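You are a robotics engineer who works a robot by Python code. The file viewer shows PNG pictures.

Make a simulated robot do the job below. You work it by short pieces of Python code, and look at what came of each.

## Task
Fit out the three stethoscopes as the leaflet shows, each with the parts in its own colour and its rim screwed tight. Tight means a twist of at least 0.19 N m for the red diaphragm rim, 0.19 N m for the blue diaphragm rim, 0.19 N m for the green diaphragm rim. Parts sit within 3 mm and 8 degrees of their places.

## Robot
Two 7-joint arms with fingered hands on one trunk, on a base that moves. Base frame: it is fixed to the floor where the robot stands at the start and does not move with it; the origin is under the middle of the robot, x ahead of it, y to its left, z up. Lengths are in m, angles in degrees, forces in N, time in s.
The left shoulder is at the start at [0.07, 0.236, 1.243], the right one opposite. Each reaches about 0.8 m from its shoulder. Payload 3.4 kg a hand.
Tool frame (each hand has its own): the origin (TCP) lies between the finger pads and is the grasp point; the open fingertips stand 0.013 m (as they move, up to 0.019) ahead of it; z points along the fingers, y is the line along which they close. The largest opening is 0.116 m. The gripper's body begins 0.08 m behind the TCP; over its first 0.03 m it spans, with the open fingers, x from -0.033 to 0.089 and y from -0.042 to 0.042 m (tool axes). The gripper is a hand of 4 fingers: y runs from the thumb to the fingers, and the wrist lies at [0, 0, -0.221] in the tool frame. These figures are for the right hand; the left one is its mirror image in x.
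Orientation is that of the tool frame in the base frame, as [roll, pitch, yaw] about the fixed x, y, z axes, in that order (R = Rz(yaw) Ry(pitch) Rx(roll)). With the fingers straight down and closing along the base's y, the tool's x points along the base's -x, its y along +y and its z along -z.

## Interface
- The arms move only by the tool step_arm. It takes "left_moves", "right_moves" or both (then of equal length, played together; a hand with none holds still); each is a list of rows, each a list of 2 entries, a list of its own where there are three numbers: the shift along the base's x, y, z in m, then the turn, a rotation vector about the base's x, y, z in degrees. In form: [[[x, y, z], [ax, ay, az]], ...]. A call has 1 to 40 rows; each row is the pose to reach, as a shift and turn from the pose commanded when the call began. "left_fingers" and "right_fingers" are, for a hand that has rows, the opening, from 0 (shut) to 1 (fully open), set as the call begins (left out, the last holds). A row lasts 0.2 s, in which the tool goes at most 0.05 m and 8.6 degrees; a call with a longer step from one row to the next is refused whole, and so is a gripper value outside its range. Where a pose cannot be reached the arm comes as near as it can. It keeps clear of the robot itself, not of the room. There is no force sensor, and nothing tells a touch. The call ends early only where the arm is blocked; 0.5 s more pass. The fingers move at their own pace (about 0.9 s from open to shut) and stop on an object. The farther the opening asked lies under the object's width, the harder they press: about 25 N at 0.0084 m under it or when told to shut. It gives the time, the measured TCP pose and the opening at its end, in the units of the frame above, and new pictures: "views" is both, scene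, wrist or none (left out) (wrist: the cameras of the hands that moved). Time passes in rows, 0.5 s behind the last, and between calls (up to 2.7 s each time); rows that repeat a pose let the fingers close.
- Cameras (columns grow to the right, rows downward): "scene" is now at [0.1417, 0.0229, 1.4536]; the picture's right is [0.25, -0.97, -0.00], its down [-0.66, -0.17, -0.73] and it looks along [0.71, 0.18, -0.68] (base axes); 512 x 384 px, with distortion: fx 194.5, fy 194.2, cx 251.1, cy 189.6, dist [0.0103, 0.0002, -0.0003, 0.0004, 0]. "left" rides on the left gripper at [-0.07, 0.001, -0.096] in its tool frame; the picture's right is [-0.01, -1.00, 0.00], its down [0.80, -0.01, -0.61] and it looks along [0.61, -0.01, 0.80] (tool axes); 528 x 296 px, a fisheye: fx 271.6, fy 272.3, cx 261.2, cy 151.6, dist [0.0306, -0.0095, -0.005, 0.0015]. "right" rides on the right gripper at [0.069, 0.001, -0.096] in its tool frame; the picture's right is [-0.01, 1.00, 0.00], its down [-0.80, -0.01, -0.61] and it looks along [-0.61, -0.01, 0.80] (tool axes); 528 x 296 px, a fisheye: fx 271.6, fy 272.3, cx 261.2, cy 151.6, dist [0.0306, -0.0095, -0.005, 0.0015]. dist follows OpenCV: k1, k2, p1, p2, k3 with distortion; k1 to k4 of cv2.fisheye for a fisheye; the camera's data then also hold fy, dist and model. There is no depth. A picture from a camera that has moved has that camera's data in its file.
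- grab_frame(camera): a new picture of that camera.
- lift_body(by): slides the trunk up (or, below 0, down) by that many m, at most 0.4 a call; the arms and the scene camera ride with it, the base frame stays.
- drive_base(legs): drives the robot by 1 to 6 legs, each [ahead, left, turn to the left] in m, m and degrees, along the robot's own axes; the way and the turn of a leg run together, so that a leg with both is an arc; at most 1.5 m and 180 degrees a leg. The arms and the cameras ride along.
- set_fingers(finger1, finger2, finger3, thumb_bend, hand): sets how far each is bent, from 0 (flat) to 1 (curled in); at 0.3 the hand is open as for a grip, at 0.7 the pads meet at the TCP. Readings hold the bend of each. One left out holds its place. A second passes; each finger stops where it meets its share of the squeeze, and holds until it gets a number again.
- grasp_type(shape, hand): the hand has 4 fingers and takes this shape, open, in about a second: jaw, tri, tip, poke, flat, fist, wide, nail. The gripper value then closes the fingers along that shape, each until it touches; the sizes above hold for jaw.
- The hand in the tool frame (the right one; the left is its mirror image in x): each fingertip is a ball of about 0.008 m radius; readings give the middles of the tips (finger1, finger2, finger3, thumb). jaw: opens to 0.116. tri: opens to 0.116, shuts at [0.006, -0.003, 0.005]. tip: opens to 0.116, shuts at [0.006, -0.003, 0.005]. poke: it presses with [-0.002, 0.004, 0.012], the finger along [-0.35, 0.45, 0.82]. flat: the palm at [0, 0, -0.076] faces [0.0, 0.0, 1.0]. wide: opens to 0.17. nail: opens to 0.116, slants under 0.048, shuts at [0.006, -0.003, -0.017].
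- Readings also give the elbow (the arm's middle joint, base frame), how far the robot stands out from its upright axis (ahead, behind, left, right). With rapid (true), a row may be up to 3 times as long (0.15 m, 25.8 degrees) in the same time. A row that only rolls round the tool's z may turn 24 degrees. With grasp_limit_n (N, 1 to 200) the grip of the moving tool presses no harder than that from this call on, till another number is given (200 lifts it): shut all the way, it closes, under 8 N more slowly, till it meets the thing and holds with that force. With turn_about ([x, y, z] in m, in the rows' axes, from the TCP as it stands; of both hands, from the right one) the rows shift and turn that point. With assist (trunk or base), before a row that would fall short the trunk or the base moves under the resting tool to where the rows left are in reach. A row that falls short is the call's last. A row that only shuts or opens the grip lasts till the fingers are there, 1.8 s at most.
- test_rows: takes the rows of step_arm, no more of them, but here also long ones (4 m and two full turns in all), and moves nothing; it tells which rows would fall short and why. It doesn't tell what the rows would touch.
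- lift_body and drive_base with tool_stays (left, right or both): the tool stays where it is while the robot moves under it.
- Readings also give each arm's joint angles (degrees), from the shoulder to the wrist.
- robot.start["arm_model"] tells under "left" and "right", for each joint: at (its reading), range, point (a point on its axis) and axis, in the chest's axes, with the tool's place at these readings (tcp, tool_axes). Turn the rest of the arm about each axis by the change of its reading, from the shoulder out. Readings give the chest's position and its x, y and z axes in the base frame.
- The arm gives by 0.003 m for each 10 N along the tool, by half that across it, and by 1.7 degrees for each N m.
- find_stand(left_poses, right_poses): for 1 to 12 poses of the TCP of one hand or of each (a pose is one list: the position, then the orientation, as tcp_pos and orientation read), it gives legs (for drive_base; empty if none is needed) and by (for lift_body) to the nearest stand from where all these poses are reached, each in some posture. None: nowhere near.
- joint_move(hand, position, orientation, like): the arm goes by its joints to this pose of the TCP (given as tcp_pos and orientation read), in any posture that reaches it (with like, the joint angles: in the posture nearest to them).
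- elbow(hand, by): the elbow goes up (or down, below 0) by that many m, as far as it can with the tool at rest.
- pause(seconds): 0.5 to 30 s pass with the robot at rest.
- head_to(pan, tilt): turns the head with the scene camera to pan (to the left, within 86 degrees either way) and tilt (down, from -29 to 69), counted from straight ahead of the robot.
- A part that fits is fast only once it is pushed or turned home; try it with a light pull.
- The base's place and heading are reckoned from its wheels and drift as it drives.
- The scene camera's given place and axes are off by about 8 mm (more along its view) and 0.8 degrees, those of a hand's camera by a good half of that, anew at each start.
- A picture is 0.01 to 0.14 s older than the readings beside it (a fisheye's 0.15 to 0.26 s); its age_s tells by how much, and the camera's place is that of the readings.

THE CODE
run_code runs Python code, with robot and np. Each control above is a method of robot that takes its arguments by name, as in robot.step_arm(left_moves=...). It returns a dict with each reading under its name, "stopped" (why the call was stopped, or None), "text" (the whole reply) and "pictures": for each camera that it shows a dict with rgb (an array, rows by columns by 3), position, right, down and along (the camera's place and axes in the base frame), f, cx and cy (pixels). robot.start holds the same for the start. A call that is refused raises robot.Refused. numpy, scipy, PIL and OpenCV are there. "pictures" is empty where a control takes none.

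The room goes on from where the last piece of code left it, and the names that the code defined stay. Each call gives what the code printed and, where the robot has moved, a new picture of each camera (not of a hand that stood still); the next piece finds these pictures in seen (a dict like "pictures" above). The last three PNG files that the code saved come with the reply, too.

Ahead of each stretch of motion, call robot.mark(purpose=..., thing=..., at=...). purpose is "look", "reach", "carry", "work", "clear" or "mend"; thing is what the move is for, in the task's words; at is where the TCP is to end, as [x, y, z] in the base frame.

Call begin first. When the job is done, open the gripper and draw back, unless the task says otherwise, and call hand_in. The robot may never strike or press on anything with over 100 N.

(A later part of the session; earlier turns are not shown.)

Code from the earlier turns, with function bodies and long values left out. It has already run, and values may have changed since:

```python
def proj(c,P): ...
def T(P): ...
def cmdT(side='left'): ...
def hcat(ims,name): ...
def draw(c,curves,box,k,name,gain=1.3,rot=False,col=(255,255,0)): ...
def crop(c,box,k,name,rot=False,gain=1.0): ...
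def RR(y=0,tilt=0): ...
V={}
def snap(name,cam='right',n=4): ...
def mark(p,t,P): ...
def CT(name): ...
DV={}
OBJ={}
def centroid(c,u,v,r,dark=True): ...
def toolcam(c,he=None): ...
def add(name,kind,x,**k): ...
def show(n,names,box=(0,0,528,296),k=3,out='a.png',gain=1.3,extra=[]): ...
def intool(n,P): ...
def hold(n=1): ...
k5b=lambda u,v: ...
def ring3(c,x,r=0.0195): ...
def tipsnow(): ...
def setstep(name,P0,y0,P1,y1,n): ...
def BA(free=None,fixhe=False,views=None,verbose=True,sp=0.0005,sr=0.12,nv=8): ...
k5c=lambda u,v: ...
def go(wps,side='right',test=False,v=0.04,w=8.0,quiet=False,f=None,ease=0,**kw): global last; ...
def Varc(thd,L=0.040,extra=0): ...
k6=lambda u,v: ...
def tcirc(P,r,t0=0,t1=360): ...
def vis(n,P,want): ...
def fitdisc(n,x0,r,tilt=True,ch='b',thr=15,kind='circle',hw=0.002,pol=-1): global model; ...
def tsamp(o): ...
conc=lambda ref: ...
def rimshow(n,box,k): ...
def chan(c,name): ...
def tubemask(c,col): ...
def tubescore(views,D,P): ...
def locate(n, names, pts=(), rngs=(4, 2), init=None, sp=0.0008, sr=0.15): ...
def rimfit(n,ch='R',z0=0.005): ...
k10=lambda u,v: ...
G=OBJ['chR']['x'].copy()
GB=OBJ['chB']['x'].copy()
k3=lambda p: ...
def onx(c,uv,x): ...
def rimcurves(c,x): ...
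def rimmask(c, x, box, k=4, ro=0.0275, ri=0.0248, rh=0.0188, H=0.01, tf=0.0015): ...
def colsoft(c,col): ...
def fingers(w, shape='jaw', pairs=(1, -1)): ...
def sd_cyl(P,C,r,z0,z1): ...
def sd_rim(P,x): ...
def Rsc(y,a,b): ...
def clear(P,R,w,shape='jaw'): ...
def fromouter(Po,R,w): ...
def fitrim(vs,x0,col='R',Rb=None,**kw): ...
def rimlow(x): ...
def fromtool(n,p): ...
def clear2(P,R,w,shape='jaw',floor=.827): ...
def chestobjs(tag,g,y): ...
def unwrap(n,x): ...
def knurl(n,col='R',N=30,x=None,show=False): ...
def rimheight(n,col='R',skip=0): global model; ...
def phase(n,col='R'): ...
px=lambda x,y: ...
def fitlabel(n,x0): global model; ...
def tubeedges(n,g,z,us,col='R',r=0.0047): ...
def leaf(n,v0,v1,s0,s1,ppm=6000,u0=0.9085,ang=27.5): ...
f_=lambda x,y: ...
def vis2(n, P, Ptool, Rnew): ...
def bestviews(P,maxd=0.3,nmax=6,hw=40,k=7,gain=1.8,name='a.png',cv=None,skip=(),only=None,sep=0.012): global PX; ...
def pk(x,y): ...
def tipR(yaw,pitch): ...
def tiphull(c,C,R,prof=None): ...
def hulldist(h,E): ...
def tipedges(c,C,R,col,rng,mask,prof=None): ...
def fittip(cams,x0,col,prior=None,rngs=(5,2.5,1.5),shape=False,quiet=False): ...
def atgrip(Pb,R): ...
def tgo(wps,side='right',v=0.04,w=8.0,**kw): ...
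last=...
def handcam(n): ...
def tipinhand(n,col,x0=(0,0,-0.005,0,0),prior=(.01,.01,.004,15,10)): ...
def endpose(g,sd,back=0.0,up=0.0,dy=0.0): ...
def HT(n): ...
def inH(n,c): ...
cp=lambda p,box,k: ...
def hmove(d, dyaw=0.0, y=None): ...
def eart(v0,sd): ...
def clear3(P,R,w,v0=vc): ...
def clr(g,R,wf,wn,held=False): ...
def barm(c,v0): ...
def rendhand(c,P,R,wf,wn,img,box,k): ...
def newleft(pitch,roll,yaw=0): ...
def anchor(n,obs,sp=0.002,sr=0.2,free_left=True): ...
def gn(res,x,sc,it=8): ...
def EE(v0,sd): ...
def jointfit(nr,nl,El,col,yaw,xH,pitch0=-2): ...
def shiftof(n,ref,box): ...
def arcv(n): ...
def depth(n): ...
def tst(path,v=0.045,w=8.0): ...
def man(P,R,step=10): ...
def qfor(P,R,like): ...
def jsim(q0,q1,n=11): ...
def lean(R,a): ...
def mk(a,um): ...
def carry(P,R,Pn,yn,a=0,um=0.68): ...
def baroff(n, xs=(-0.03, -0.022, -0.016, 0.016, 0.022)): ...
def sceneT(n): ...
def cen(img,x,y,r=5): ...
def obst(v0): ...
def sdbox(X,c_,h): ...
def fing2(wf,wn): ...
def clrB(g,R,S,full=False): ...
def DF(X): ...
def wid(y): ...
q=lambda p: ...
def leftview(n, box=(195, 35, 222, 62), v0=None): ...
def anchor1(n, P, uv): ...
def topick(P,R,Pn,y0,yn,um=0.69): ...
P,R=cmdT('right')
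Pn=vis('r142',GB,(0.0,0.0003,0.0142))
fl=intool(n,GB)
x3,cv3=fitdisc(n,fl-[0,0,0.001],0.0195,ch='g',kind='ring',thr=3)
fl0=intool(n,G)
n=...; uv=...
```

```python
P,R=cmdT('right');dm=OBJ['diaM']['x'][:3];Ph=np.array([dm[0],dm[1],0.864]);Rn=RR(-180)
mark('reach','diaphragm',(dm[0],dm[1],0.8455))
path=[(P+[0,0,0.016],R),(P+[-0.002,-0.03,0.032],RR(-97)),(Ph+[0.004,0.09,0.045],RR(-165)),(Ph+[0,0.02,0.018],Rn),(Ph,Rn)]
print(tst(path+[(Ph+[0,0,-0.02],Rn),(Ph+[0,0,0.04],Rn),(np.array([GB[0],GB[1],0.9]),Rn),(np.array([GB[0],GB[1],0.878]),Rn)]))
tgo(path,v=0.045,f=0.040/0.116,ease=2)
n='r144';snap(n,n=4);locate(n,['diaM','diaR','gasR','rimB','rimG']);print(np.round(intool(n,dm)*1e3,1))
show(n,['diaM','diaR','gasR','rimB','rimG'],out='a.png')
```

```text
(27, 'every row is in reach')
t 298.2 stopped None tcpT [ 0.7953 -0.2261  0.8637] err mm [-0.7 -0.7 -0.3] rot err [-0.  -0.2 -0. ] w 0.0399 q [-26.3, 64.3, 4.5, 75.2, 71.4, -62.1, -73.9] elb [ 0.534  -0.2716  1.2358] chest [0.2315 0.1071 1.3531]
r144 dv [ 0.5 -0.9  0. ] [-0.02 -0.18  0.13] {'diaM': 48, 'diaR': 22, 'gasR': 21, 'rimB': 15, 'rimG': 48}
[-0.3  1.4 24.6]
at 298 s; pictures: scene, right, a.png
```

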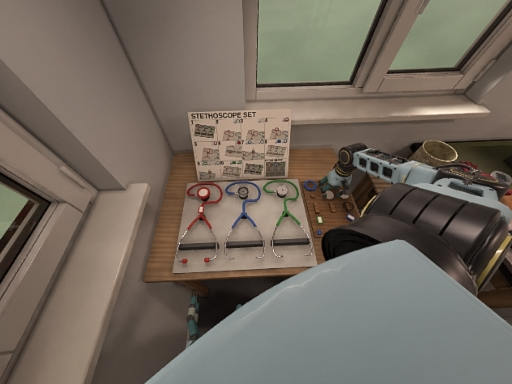

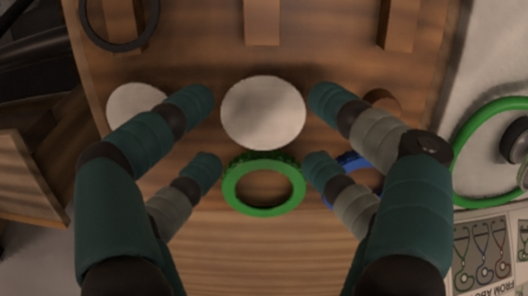

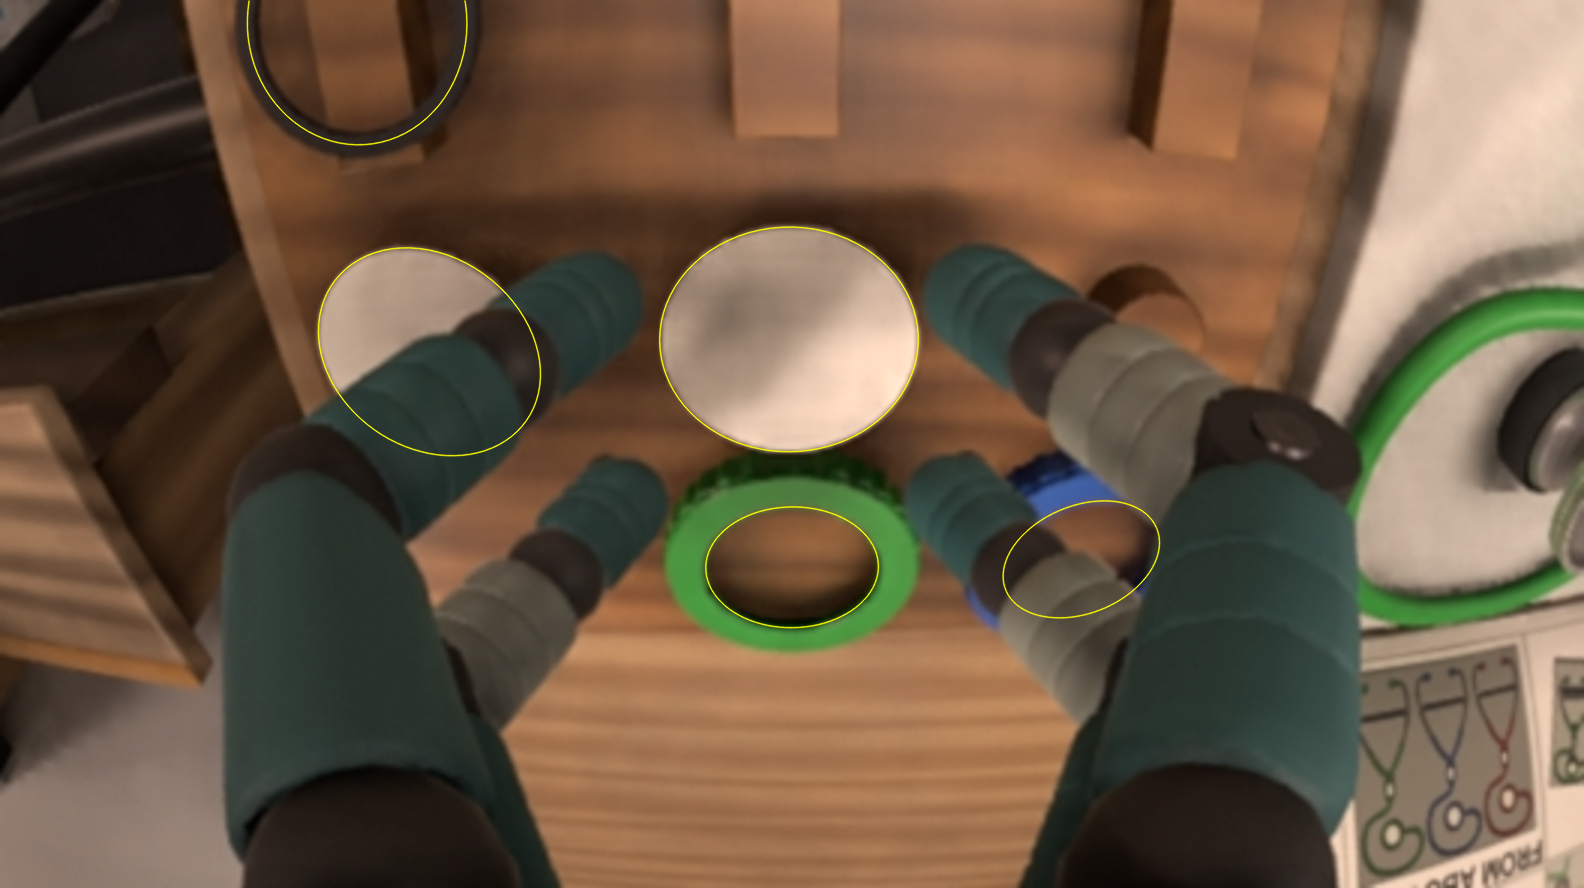

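```python
R=RR(-180);Pg=vis('r144',dm,(0.0001,0.0004,0.006));print(Pg)
tgo([(Pg,R)],ease=2)
n='r145';snap(n,n=4);locate(n,['diaM','diaR','gasR','rimB','rimG'],init=DV['r144']);d=intool(n,dm);print(np.round(d*1e3,1),last['right_fingertips'],OBJ['diaM'])
x,cv=fitdisc(n,d,OBJ['diaM']['x'][3],ch='b',thr=8)
```

```text
[ 0.7964 -0.2245  0.8454]
t 299.0 stopped None tcpT [ 0.7961 -0.2246  0.8447] err mm [-0.3 -0.1 -0.7] rot err [ 0.1 -0.  -0. ] w 0.0399 q [-20.8, 61.7, 0.1, 71.1, 69.6, -61.4, -75.7] elb [ 0.5337 -0.2611  1.225 ] chest [0.2316 0.1072 1.3532]
r145 dv [1.4 0.2 1.5] [ 0.06 -0.05  0.08] {'diaM': 48, 'diaR': 20, 'gasR': 20, 'rimB': 10, 'rimG': 48}
[ 0.9 -0.8  7.1] [[0.0196, 0.0276, 0.0034], [-0.0186, 0.0265, 0.0043], [-0.0197, -0.0282, 0.0032], [0.0181, -0.0262, 0.004]] {'kind': 'circle', 'x': array([ 0.796 , -0.2255,  0.8398,  0.022 ]), 'ch': 'b', 'thr': 15, 'prior': <function <lambda>.<locals>.<lambda> at 0x7f25dbba5760>}
disc in tool [ 0.6 -0.7  7.9] tilt [-0.1 -1. ] n 48 rms 0.1
at 299 s; pictures: scene, right
```

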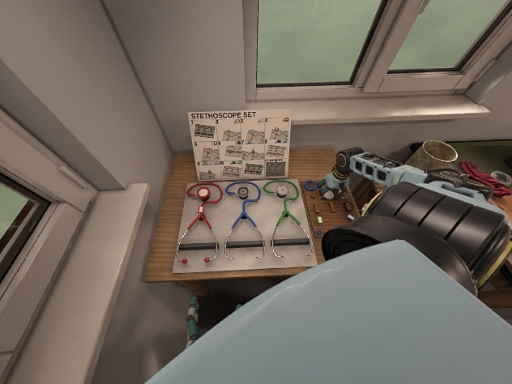

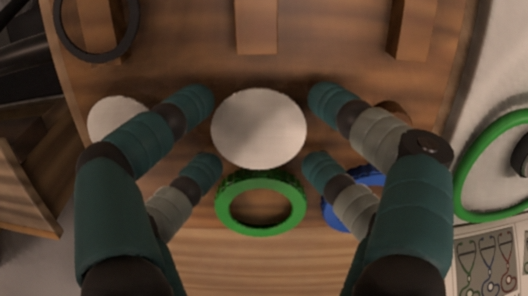

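```python
for n,c in V.items():
    if n[0]=='r' and c.get('cmd') is not None and 20<int(n[1:])<33:
        p=T(c['cmd'][0]);print(n,np.round(p,4),np.round(c['tips'][0,1]-c['tips'][3,1],4),np.round(c['tips'][:,2]*1e3,1),end=' ')
        try: fitdisc(n,(0,0,0.006),0.022,ch='b',thr=8)
        except Exception as e: print('x')
```

```text
r21 [0.802  0.3117 0.9095] 0.0318 [4.7 5.2 4.9 5.2] disc in tool [ 19.8   2.7 -55. ] tilt [ 9.1 10.6] n 7 rms 0.08
r22 [ 0.7965 -0.1595  0.872 ] 0.0559 [4.4 5.7 5.  5. ] disc in tool [-10.4  -4.6  61.6] tilt [13.2  8.7] n 13 rms 0.11
r23 [ 0.7957 -0.1583  0.8422] 0.0559 [4.4 5.7 5.  5. ] disc in tool [-0.7  1.3  4.8] tilt [ 0.2 -0.2] n 48 rms 0.11
r24 [ 0.7957 -0.1589  0.8407] 0.0371 [3.  3.9 4.4 3.7] disc in tool [ 0.3  3.1 -3.1] tilt [-16.8   0.2] n 44 rms 0.15
r25 [ 0.7957 -0.1589  0.8407] 0.0369 [4.4 4.1 3.4 3.7] disc in tool [ 0.4  3.8 -3.2] tilt [-21.    1.6] n 44 rms 0.24
r26 [ 0.7957 -0.1589  0.8437] 0.0531 [5.3 4.6 5.9 4.7] disc in tool [0.4 0.5 4.6] tilt [ 0.2 -0.3] n 47 rms 0.14
r27 [ 0.7962 -0.1589  0.8452] 0.0531 [5.3 4.6 5.9 4.7] disc in tool [-0.6  0.9  5.4] tilt [ 0.1 -0.3] n 48 rms 0.11
r28 [ 0.7962 -0.1589  0.8452] 0.0436 [5.2 3.9 3.8 3.9] disc in tool [-0.5  0.7  6.5] tilt [-0.  -0.5] n 37 rms 0.14
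r29 [ 0.7962 -0.1589  0.8552] 0.0429 [3.1 3.9 4.2 4.3] disc in tool [-0.6  0.6  6. ] tilt [-0.2 -0.2] n 38 rms 0.12
r30 [0.8149 0.3129 0.887 ] 0.0414 [3.1 3.9 4.2 4.5] disc in tool [-1.1  0.7  5.2] tilt [  2.4 -13.7] n 21 rms 0.21
r31 [0.8139 0.3127 0.8795] 0.0414 [3.1 3.9 4.2 4.5] disc in tool [-1.3  0.8  7.4] tilt [-1.1 -5.5] n 22 rms 0.15
r32 [0.8138 0.3137 0.8787] 0.0414 [3.1 3.9 4.2 4.5] disc in tool [-1.   0.8  6.8] tilt [-0.1 -5.2] n 23 rms 0.19
at 299 s; pictures: none, as the robot has not moved
```

```python
P,R=cmdT('right');P1=P+R@[0.0006,-0.0011,0.0019]
tgo([(P1,R)],quiet=True)
snap('r146',n=2);x,cv=fitdisc('r146',(0,0,0.006),0.022,ch='b',thr=8)
if 0.0048<x[2]<0.0068:
    tgo(hold(1),f=0.0275/0.116,grasp_limit_n=2);print(last['right_fingertips'])
    snap('r147',n=2);x,cv=fitdisc('r147',x[:3],0.022,ch='b',thr=8)
    mark('carry','diaphragm',(GB[0],GB[1],0.879))
    tgo([(P1+[0,0,0.006],R),(P1+[0.0,0.002,0.02],R)],quiet=True)
    snap('r148',n=2);x2,cv2_=fitdisc('r148',x[:3],0.022,ch='b',thr=8)
    hcat([draw(toolcam(V['r147']),[cv],(180,70,350,200),4,None,gain=1.4),draw(toolcam(V['r148']),[cv2_],(180,70,350,200),4,None,gain=1.4)],'a.png')
```

```text
disc in tool [-0.3  0.8  5.5] tilt [-0.  -1.2] n 48 rms 0.09
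t 300.5 stopped None tcpT [ 0.7953 -0.2259  0.8445] err mm [-0.5 -0.3  1. ] rot err [-0.  0. -0.] w 0.0292 q [-20.6, 61.5, -0.1, 70.7, 69.5, -61.2, -75.9] elb [ 0.5349 -0.2614  1.2204] chest [0.2315 0.1071 1.3531]
[[0.0187, 0.0218, 0.0033], [-0.019, 0.0216, 0.0041], [-0.0189, -0.0221, 0.0044], [0.0179, -0.022, 0.0043]]
disc in tool [-0.5  0.6  4.9] tilt [-0.5 -1.4] n 43 rms 0.15
disc in tool [-0.4  0.7  4.8] tilt [ 0.5 -2.2] n 38 rms 0.13
at 301 s; pictures: scene, right, a.png
```

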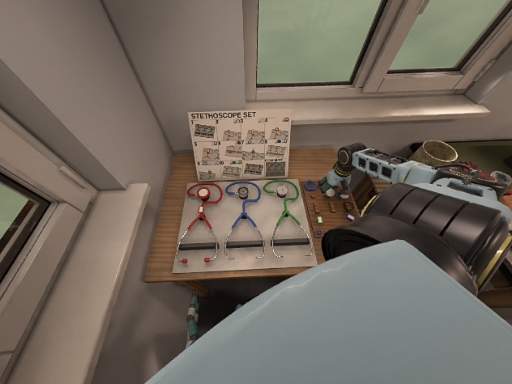

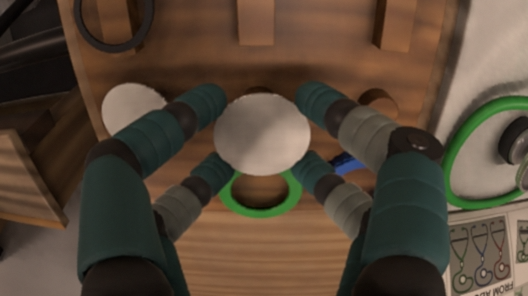

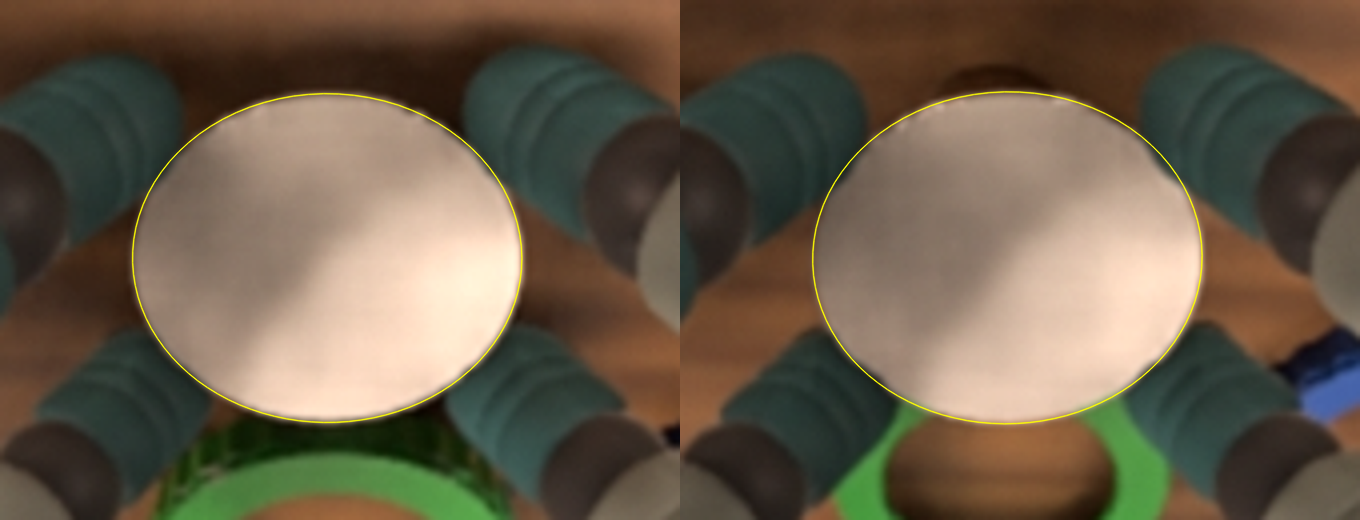

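```python
P,R=cmdT('right');Pn=np.array([GB[0],GB[1],0.887])
tgo([(np.array([0.797,-0.20,0.89]),R),(np.array([0.80,-0.11,0.902]),R),(np.array([0.812,0.10,0.90]),R),(Pn+[0,-0.008,0.005],R),(Pn,R)],v=0.046,ease=2)
n='r149';snap(n,n=4);x2,cv2_=fitdisc(n,x2[:3],0.022,ch='b',thr=5);print(last['right_fingertips'])
add('B180base','circle',[GB[0],GB[1],0.8303,0.0197],ch='g',pol=1,thr=3,arc=(180-40,180+40))
add('B180wall','circle',[GB[0],GB[1],0.8598,0.0241],ch='g',pol=-1,thr=3,arc=(180-28,180+28))
names=['B180base','B180wall','rimRed'];locate(n,names,sp=0.0015);print(np.round(intool(n,GB)*1e3,1))
add('Bgas','ring',[GB[0],GB[1],0.866,0.0195],ch='g',hw=0.002,thr=3,arc=(180-35,180+35))
show(n,names+['Bgas','chG'],box=(0,0,528,296),k=3,out='a.png',gain=1.5,extra=[cv2_])
```

```text
t 305.1 stopped None tcpT [0.8144 0.1428 0.8881] err mm [ 0.1 -1.5  1.1] rot err [-0.  0. -0.] w 0.0289 q [30.0, 30.3, -33.6, 71.4, 39.9, -85.8, -39.7] elb [ 0.6076 -0.0756  1.1564] chest [0.2313 0.1093 1.3537]
disc in tool [0.  0.4 3.9] tilt [ 1.4 -2.2] n 30 rms 0.12
[[0.0187, 0.0218, 0.0033], [-0.019, 0.0216, 0.0041], [-0.0185, -0.0224, 0.0043], [0.0179, -0.022, 0.0043]]
r149 dv [ 1.5 -1.  -0.7] [ 0.02 -0.   -0.05] {'B180base': 24, 'B180wall': 24, 'rimRed': 36}
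[-0.   0.8 22.3]
at 305 s; pictures: scene, right, a.png
```

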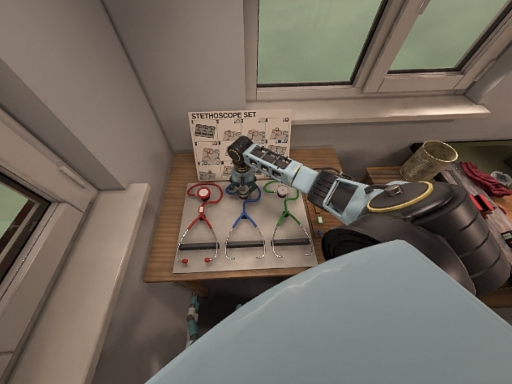

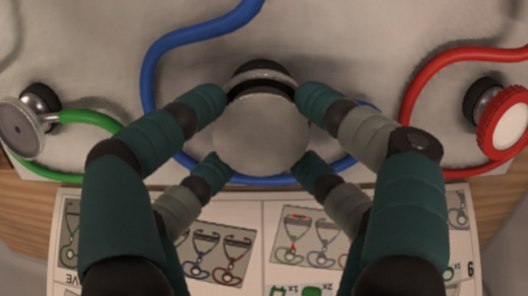

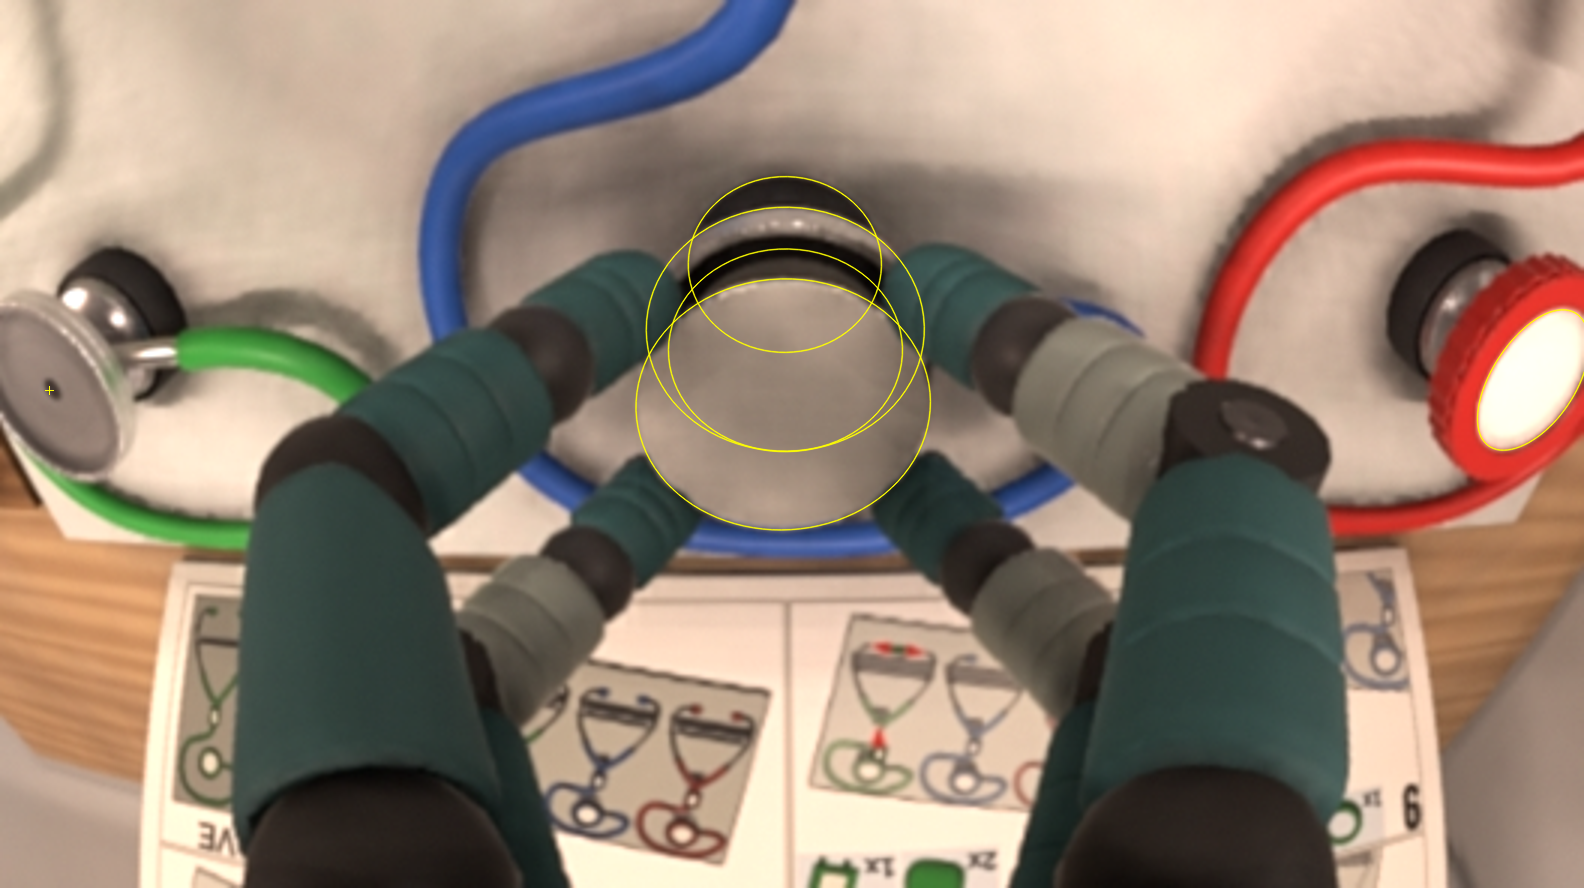

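```python
Pn=vis('r149',GB,(-0.0003,0.0005,0.0138))
tgo([(Pn,R)],ease=2)
n='r150';snap(n,n=3);locate(n,names+['Bgas'],sp=0.0015,init=DV['r149']);print(np.round(intool(n,GB)*1e3,1))
x2,cv2_=fitdisc(n,x2[:3],0.022,ch='b',thr=5)
show(n,names+['Bgas'],box=(170,50,360,210),k=6,out='a.png',gain=1.7,extra=[cv2_])
```

```text
t 306.0 stopped None tcpT [0.8135 0.1448 0.8795] err mm [-0.6  0.3  1. ] rot err [ 0.1 -0.  -0. ] w 0.0288 q [29.9, 29.7, -33.8, 69.8, 39.6, -84.5, -40.2] elb [ 0.6056 -0.0703  1.1537] chest [0.231  0.1093 1.3538]
r150 dv [ 1.3 -0.8  0.7] [-0.13  0.09 -0.  ] {'B180base': 24, 'B180wall': 24, 'rimRed': 29, 'Bgas': 24}
[-0.1  1.4 15.6]
disc in tool [-0.5  0.3  4.6] tilt [ 2.1 -3.1] n 33 rms 0.15
at 306 s; pictures: scene, right, a.png
```

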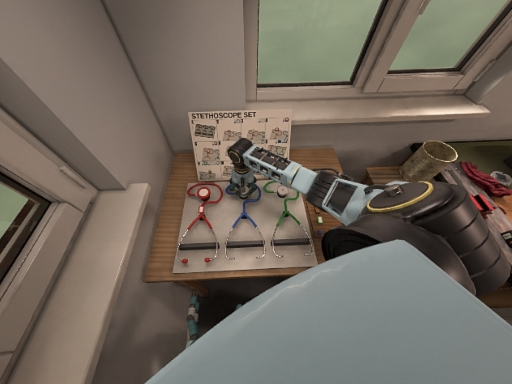

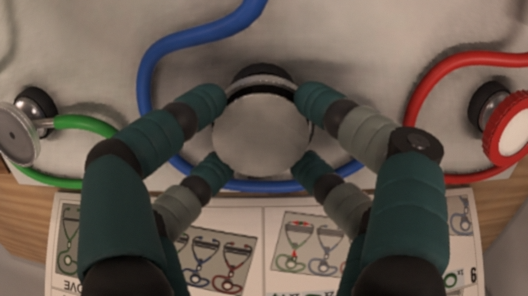

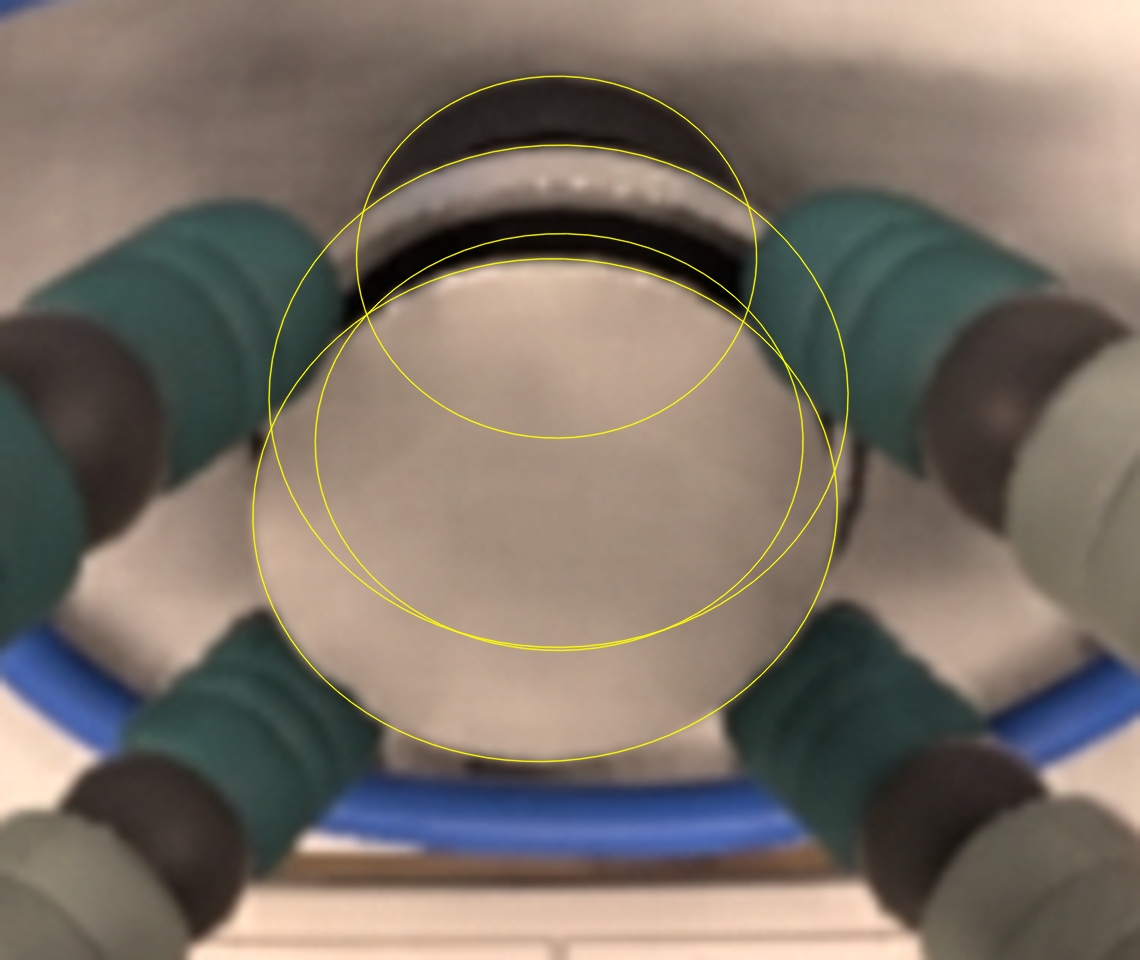

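```python
Pn=vis('r150',GB,(-0.0005,0.0004,0.0138))
tgo([(Pn,R)],quiet=True)
n='r151';snap(n,n=3);locate(n,names+['Bgas'],sp=0.0015,init=DV['r150']);fl=intool(n,GB);print(np.round(fl*1e3,1))
x2,cv2_=fitdisc(n,x2[:3],0.022,ch='b',thr=5)
if np.abs(fl-x2[:3])[:2].max()<0.0008:
    tgo(hold(1),f=0.037/0.116,grasp_limit_n=10)
    n='r152';snap(n,n=4);locate(n,names,sp=0.0015,init=DV['r151']);fl=intool(n,GB);print(np.round(fl*1e3,1))
    x3,cv3=fitdisc(n,fl-[0,0,0.0025],0.022,ch='g',thr=2)
    hcat([crop(CT('r33'),(190,60,330,200),5,None,gain=1.6),crop(CT(n),(190,60,330,200),5,None,gain=1.8)],'a.png')
    fitdisc('r33',(0,0,0.012),0.022,ch='g',thr=2)
```

```text
r151 dv [ 1.  -2.1  0.6] [-0.16  0.13  0.03] {'B180base': 24, 'B180wall': 24, 'rimRed': 29, 'Bgas': 24}
[-0.3  0.9 15.2]
disc in tool [-0.4  0.3  4.4] tilt [ 1.9 -3.1] n 34 rms 0.14
t 307.4 stopped None tcpT [0.8142 0.1452 0.8765] err mm [ 0.5 -0.4 -0.3] rot err [-0.  0. -0.] w 0.0362 q [30.1, 29.4, -34.1, 69.2, 39.4, -84.2, -40.3] elb [ 0.6046 -0.0721  1.1512] chest [0.2321 0.1087 1.3538]
r152 dv [ 1.3 -0.2 -0.7] [ 0.05 -0.09 -0.03] {'B180base': 24, 'B180wall': 24, 'rimRed': 27}
[-0.1  0.1 11.8]
disc in tool [-0.6 -0.2 10.8] tilt [ 0.4 -0. ] n 39 rms 0.12
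disc in tool [-0.6  0.7 11.3] tilt [ 3.4 -2.2] n 38 rms 0.18
at 307 s; pictures: scene, right, a.png
```

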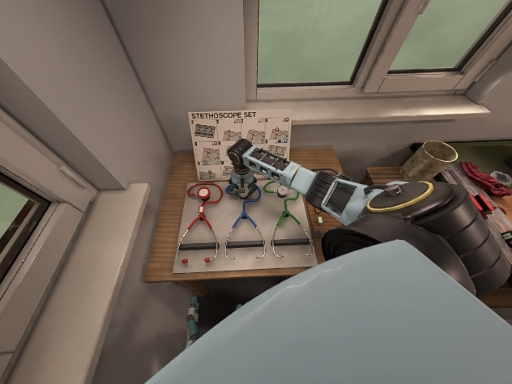

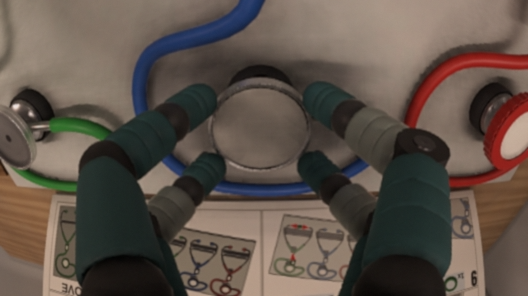

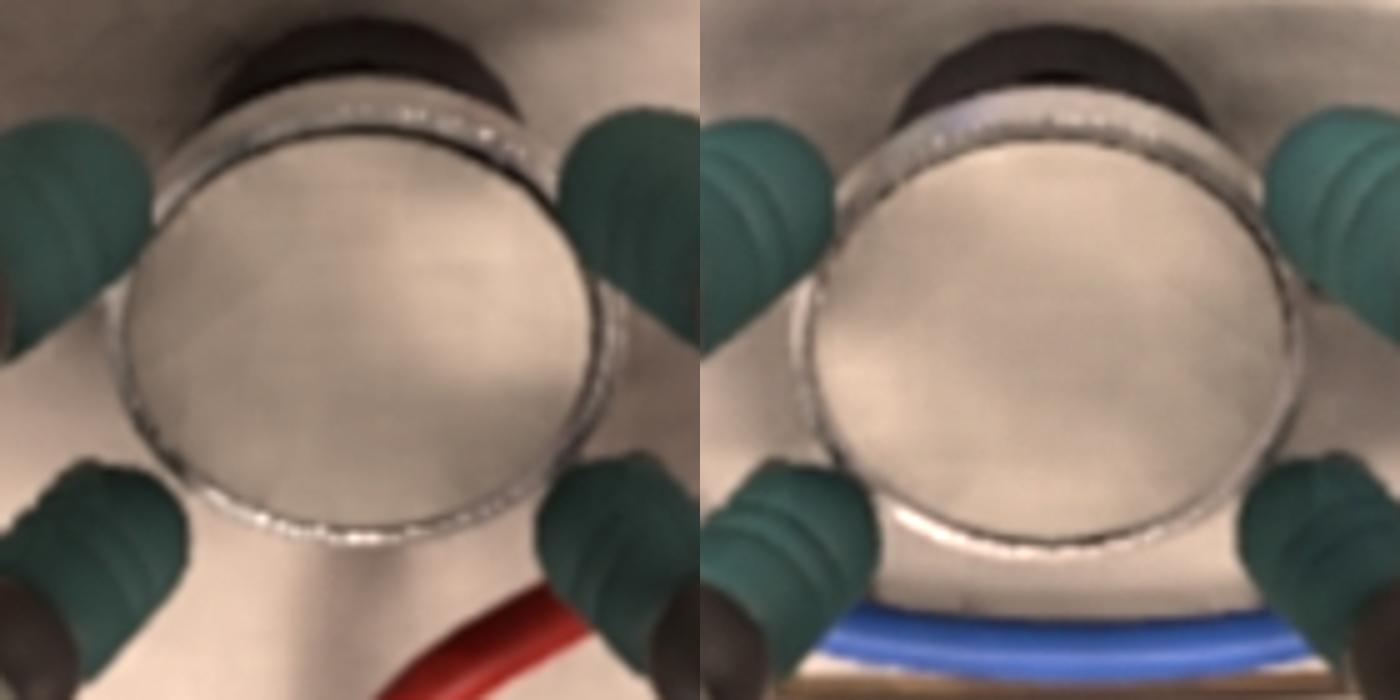

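```python
P,R=cmdT('right');rb=OBJ['rimB']['x'][:3];print(OBJ['rimB']);Ph=np.array([rb[0],rb[1],0.860]);Rn=RR(-112)
mark('reach','blue diaphragm rim',(rb[0],rb[1],0.842))
path=[(P+[0,0,0.018],R),(P+[0.002,-0.03,0.034],RR(-173)),(Ph+[-0.012,0.08,0.046],RR(-126)),(Ph+[-0.002,0.015,0.018],Rn),(Ph,Rn)]
chk=[(Ph+[0,0,-0.02],Rn),(Ph+[0,0,0.04],Rn),(np.array([GB[0],GB[1],0.9]),RR(-85)),(np.array([GB[0],GB[1],0.872]),RR(-85))]
print(tst(path+chk))
tgo(path,v=0.045,f=0.050/0.116,ease=2)
n='r153';snap(n,n=4);locate(n,['rimB','rimG','diaR','gasR']);print(np.round(intool(n,rb)*1e3,1))
x,cv=fitdisc(n,intool(n,rb),0.0188,ch='B',thr=4,pol=1)
show(n,['rimB','rimG','diaR','gasR'],out='a.png')
```

```text
{'kind': 'circle', 'x': array([ 0.8536, -0.1597,  0.8361,  0.0186]), 'ch': 'B', 'pol': 1, 'thr': 4, 'prior': <function <lambda>.<locals>.<lambda> at 0x7f25dbb88720>}
(22, 'every row is in reach')
t 311.2 stopped None tcpT [ 0.8534 -0.1589  0.8604] err mm [-0.2  0.8  0.4] rot err [ 0.19 -0.07 -0.  ] w 0.05 q [8.7, 62.1, -25.5, 62.9, 70.6, -64.9, -139.2] elb [ 0.5881 -0.2201  1.2229] chest [0.2316 0.1079 1.3529]
r153 dv [ 0.8  0.6 -0.6] [-0.02 -0.01  0.09] {'rimB': 47, 'rimG': 21}
[-0.1  0.9 24.2]
disc in tool [-0.4  0.9 24.7] tilt [-0.3  0.3] n 46 rms 0.17
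at 311 s; pictures: scene, right, a.png
```

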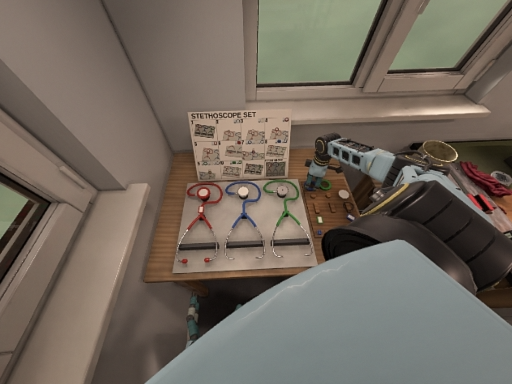

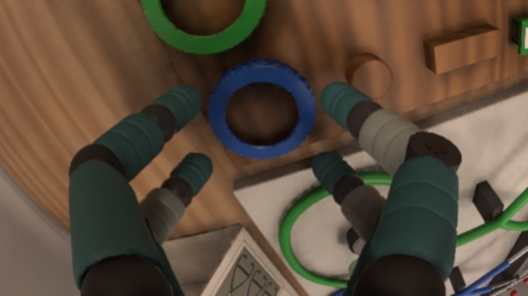

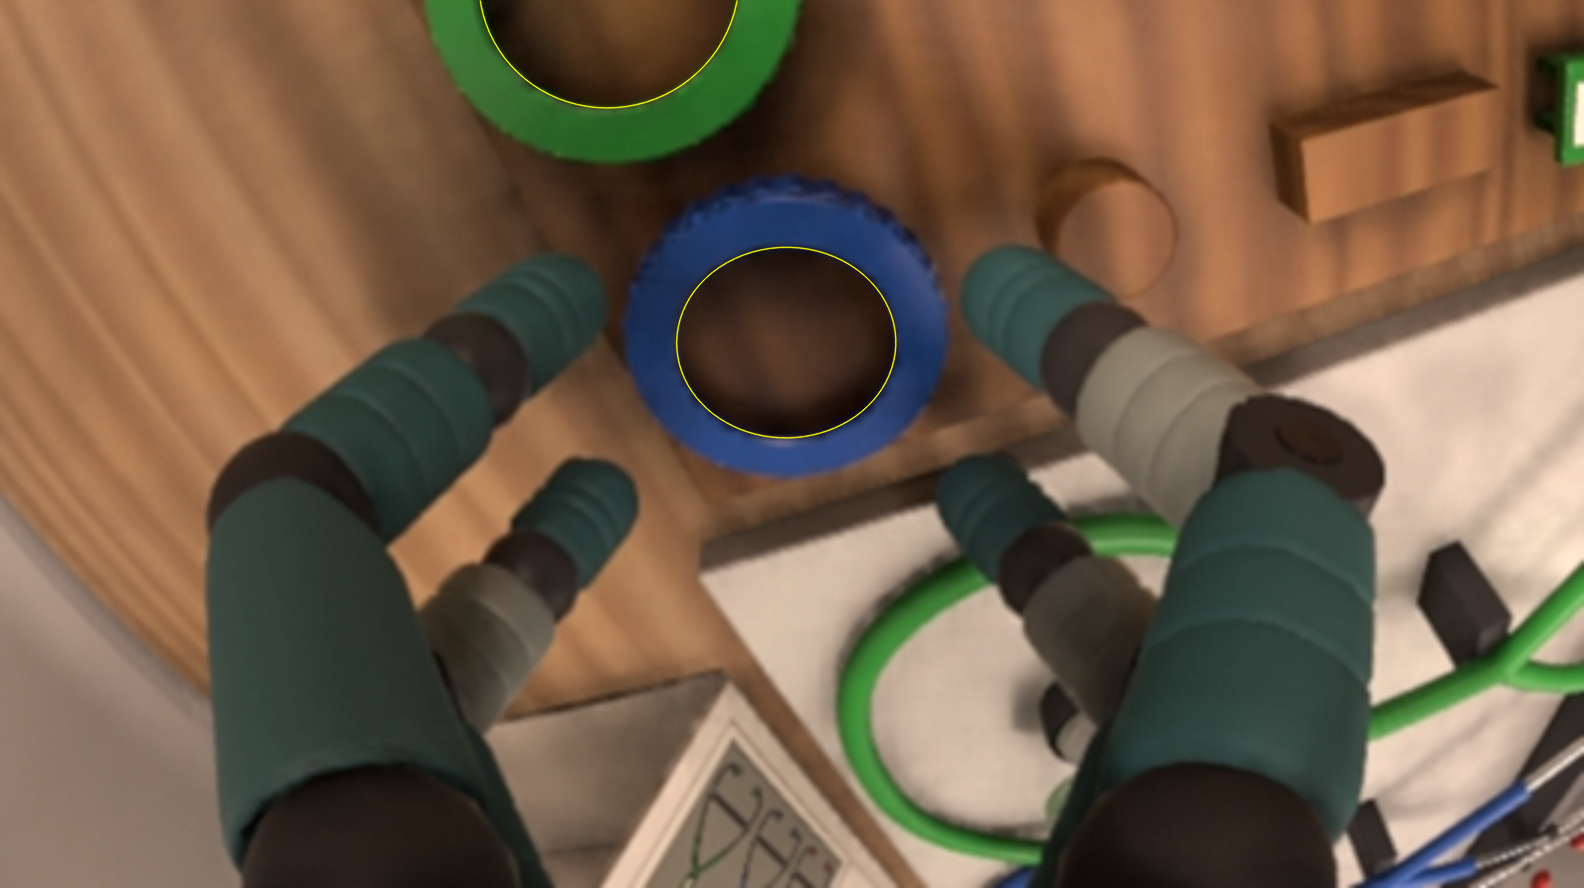

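```python
R=RR(-112);Pg=vis('r153',rb,(0.0002,0.0005,0.0052));print(Pg)
tgo([(Pg,R)],ease=2)
n='r154';snap(n,n=4);locate(n,['rimB','rimG'],init=DV['r153']);print(np.round(intool(n,rb)*1e3,1),last['right_fingertips'])
x,cv=fitdisc(n,intool(n,rb),0.0188,ch='B',thr=4,pol=1)
show(n,['rimB','rimG'],box=(130,40,400,230),k=5,out='a.png',gain=1.7)
```

```text
[ 0.8533 -0.1592  0.841 ]
t 312.0 stopped None tcpT [ 0.8525 -0.158   0.8417] err mm [-0.8  1.3  0.7] rot err [ 0.19 -0.07 -0.  ] w 0.05 q [10.9, 58.8, -26.6, 58.1, 69.0, -63.5, -141.4] elb [ 0.5884 -0.2102  1.2086] chest [0.2313 0.1079 1.353 ]
r154 dv [0.7 0.2 0.1] [ 0.02 -0.02  0.13] {'rimB': 47, 'rimG': 22}
[0.8 0.3 6.1] [[0.0189, 0.033, 0.0034], [-0.0192, 0.033, 0.0039], [-0.019, -0.0329, 0.0031], [0.0177, -0.0332, 0.0042]]
disc in tool [0.6 0.2 6.5] tilt [-0.2  0.8] n 47 rms 0.11
at 312 s; pictures: scene, right, a.png
```

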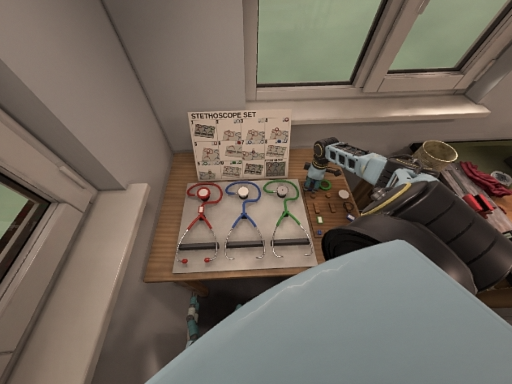

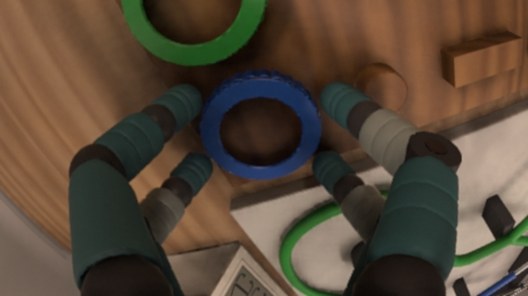

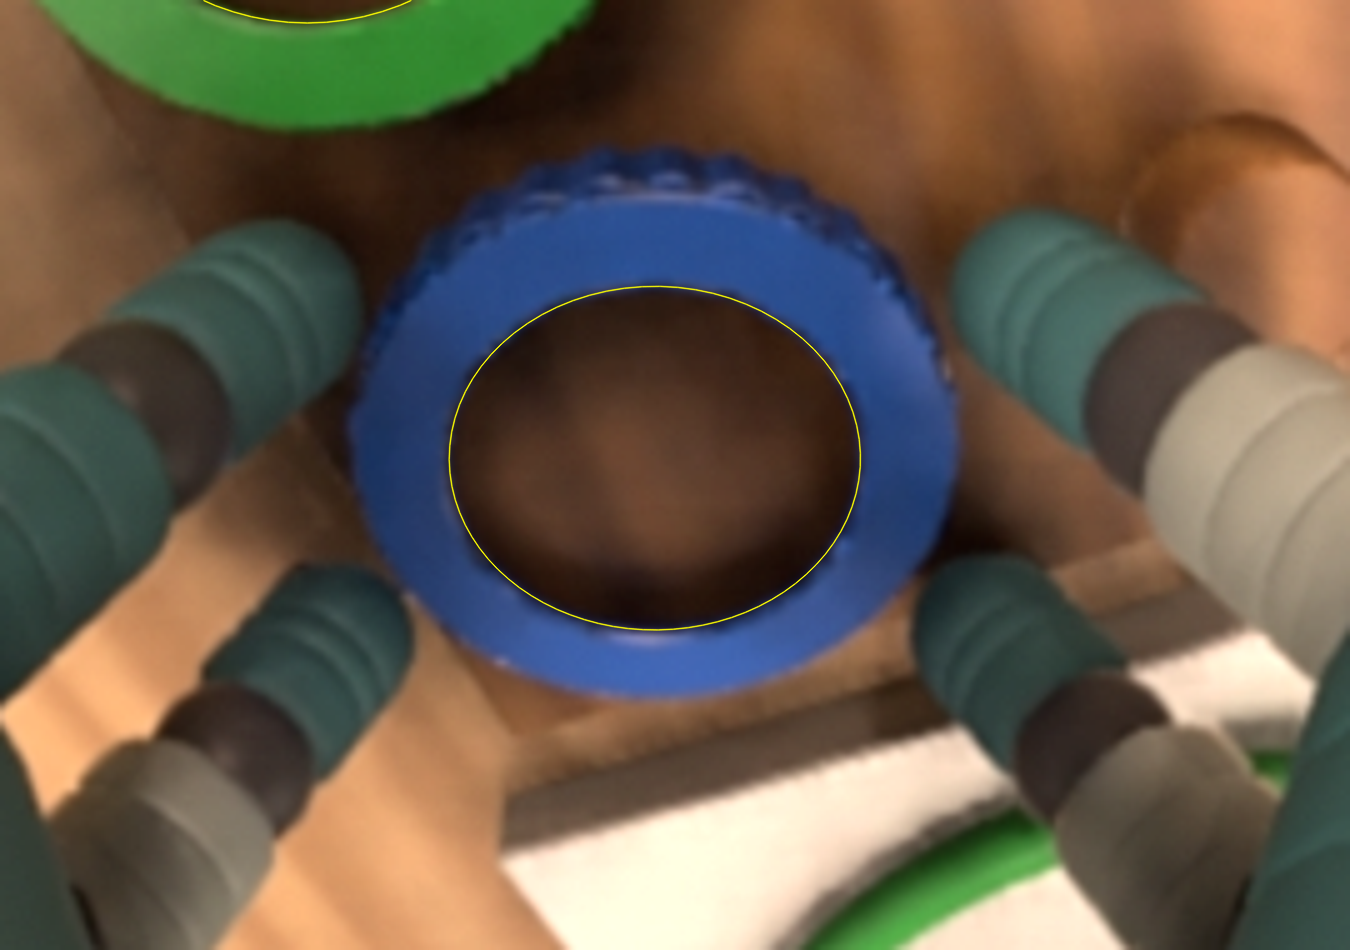

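```python
P,R=cmdT('right')
tgo([(P+R@[0.0004,0,0.001],R)])
n='r155';snap(n,n=3);x,cv=fitdisc(n,x[:3],0.0188,ch='B',thr=4,pol=1);print(last['right_fingertips'])
```

```text
t 312.4 stopped None tcpT [ 0.8524 -0.158   0.8416] err mm [-0.8  1.6  1.6] rot err [ 0.09 -0.04 -0.  ] w 0.05 q [10.9, 58.8, -26.6, 58.1, 68.9, -63.4, -141.4] elb [ 0.5884 -0.2102  1.2086] chest [0.2312 0.1081 1.353 ]
disc in tool [0.3 0.3 5.8] tilt [0.3 1.2] n 48 rms 0.15
[[0.0189, 0.033, 0.0034], [-0.0192, 0.033, 0.0039], [-0.019, -0.0329, 0.0031], [0.0177, -0.0332, 0.0042]]
at 312 s; pictures: scene
```

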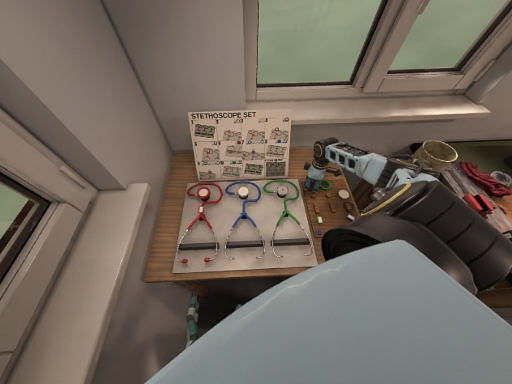

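```python
P,R=cmdT('right')
tgo([(P+[0,0,0.0005],R)],f=0.036/0.116,grasp_limit_n=1.2)
n='r156';snap(n,n=2);x,cv=fitdisc(n,x[:3],0.0188,ch='B',thr=4,pol=1);print(last['right_fingertips'])
for m in V:
    if m[0]=='r' and 55<int(m[1:])<66 and V[m].get('cmd') is not None: print(m,np.round(T(V[m]['cmd'][0]),3),np.round(V[m]['tips'][:,1]*1e3,1))
crop(CT(n),(150,50,380,220),5,'a.png',gain=1.7)
```

```text
t 313.1 stopped None tcpT [ 0.8542 -0.1595  0.8408] err mm [1.  0.1 0.3] rot err [ 0.09 -0.04 -0.  ] w 0.044 q [10.8, 58.8, -26.6, 58.2, 68.9, -63.4, -141.3] elb [ 0.5884 -0.2102  1.2086] chest [0.2311 0.108  1.353 ]
disc in tool [0.1 0.8 5.8] tilt [-0.2  1.2] n 48 rms 0.13
[[0.019, 0.0304, 0.0032], [-0.0185, 0.0295, 0.0043], [-0.0188, -0.0303, 0.0054], [0.0181, -0.0299, 0.0053]]
r56 [0.815 0.312 0.872] [ 27.9  27.8 -27.3 -27.7]
r57 [0.815 0.312 0.872] [ 28.8  27.8 -27.3 -27.7]
r58 [0.815 0.312 0.875] [ 28.8  27.8 -27.3 -27.7]
r59 [0.815 0.312 0.872] [ 32.5  32.7 -33.3 -32.8]
r60 [0.815 0.313 0.872] [ 29.6  26.9 -27.5 -29.1]
r61 [0.815 0.313 0.872] [ 29.6  28.1 -27.5 -29.1]
r62 [0.815 0.313 0.872] [ 29.6  28.1 -27.3 -29.1]
r63 [0.815 0.313 0.872] [ 29.6  28.1 -27.3 -29.1]
r64 [0.815 0.313 0.872] [ 29.6  28.1 -27.6 -28.6]
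r65 [0.815 0.313 0.87 ] [ 28.9  28.6 -28.4 -27.3]
at 313 s; pictures: scene, right, a.png
```

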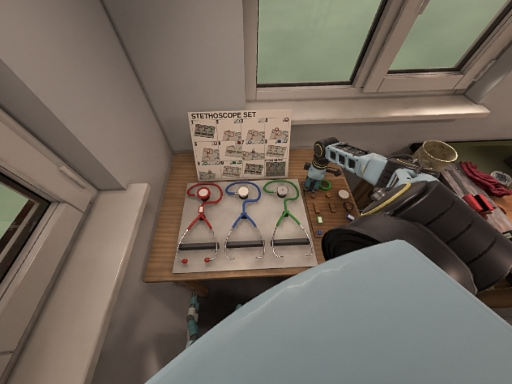

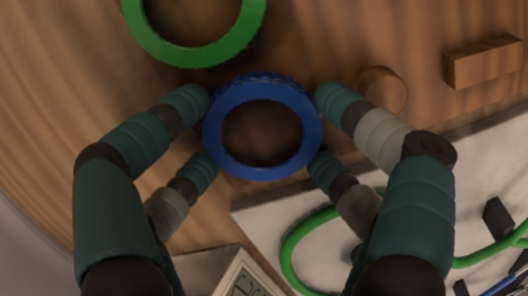

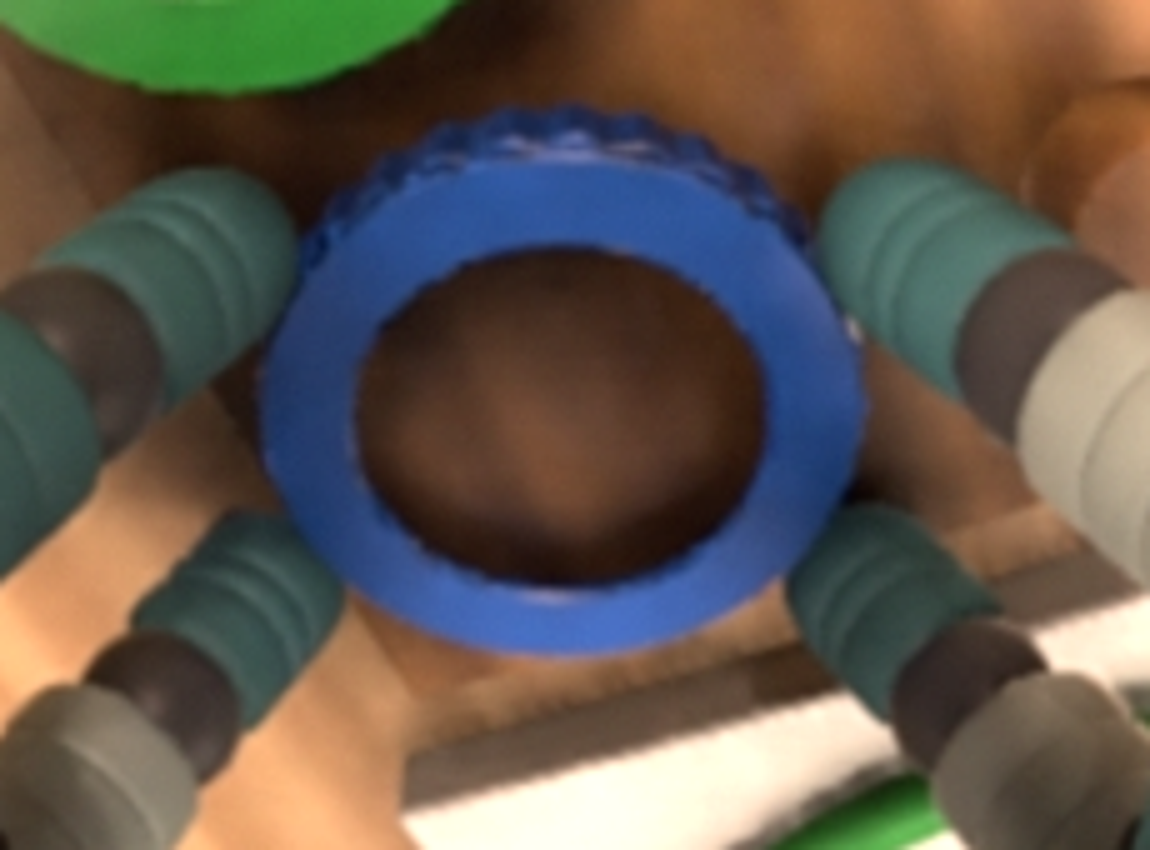

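```python
P,R=cmdT('right')
mark('carry','blue diaphragm rim',(GB[0],GB[1],0.872))
tgo([(P+[0,0,0.002],R),(P+[0,0,0.007],R),(P+[0,0,0.016],R)])
n='r157';snap(n,n=2);x,cv=fitdisc(n,x[:3],0.0188,ch='B',thr=4,pol=1);print(last['right_fingertips'])
```

```text
t 314.3 stopped None tcpT [ 0.8532 -0.1583  0.8565] err mm [-0.   1.4 -0. ] rot err [ 0.09 -0.04 -0.  ] w 0.0439 q [8.8, 61.5, -25.6, 62.4, 70.1, -64.5, -139.2] elb [ 0.5832 -0.2209  1.2213] chest [0.2316 0.1079 1.3529]
disc in tool [0.4 0.9 5.5] tilt [-0.3  1.2] n 48 rms 0.15
[[0.0188, 0.0288, 0.0051], [-0.0191, 0.0293, 0.0055], [-0.0186, -0.0289, 0.0053], [0.0181, -0.0299, 0.0053]]
at 314 s; pictures: scene, right
```

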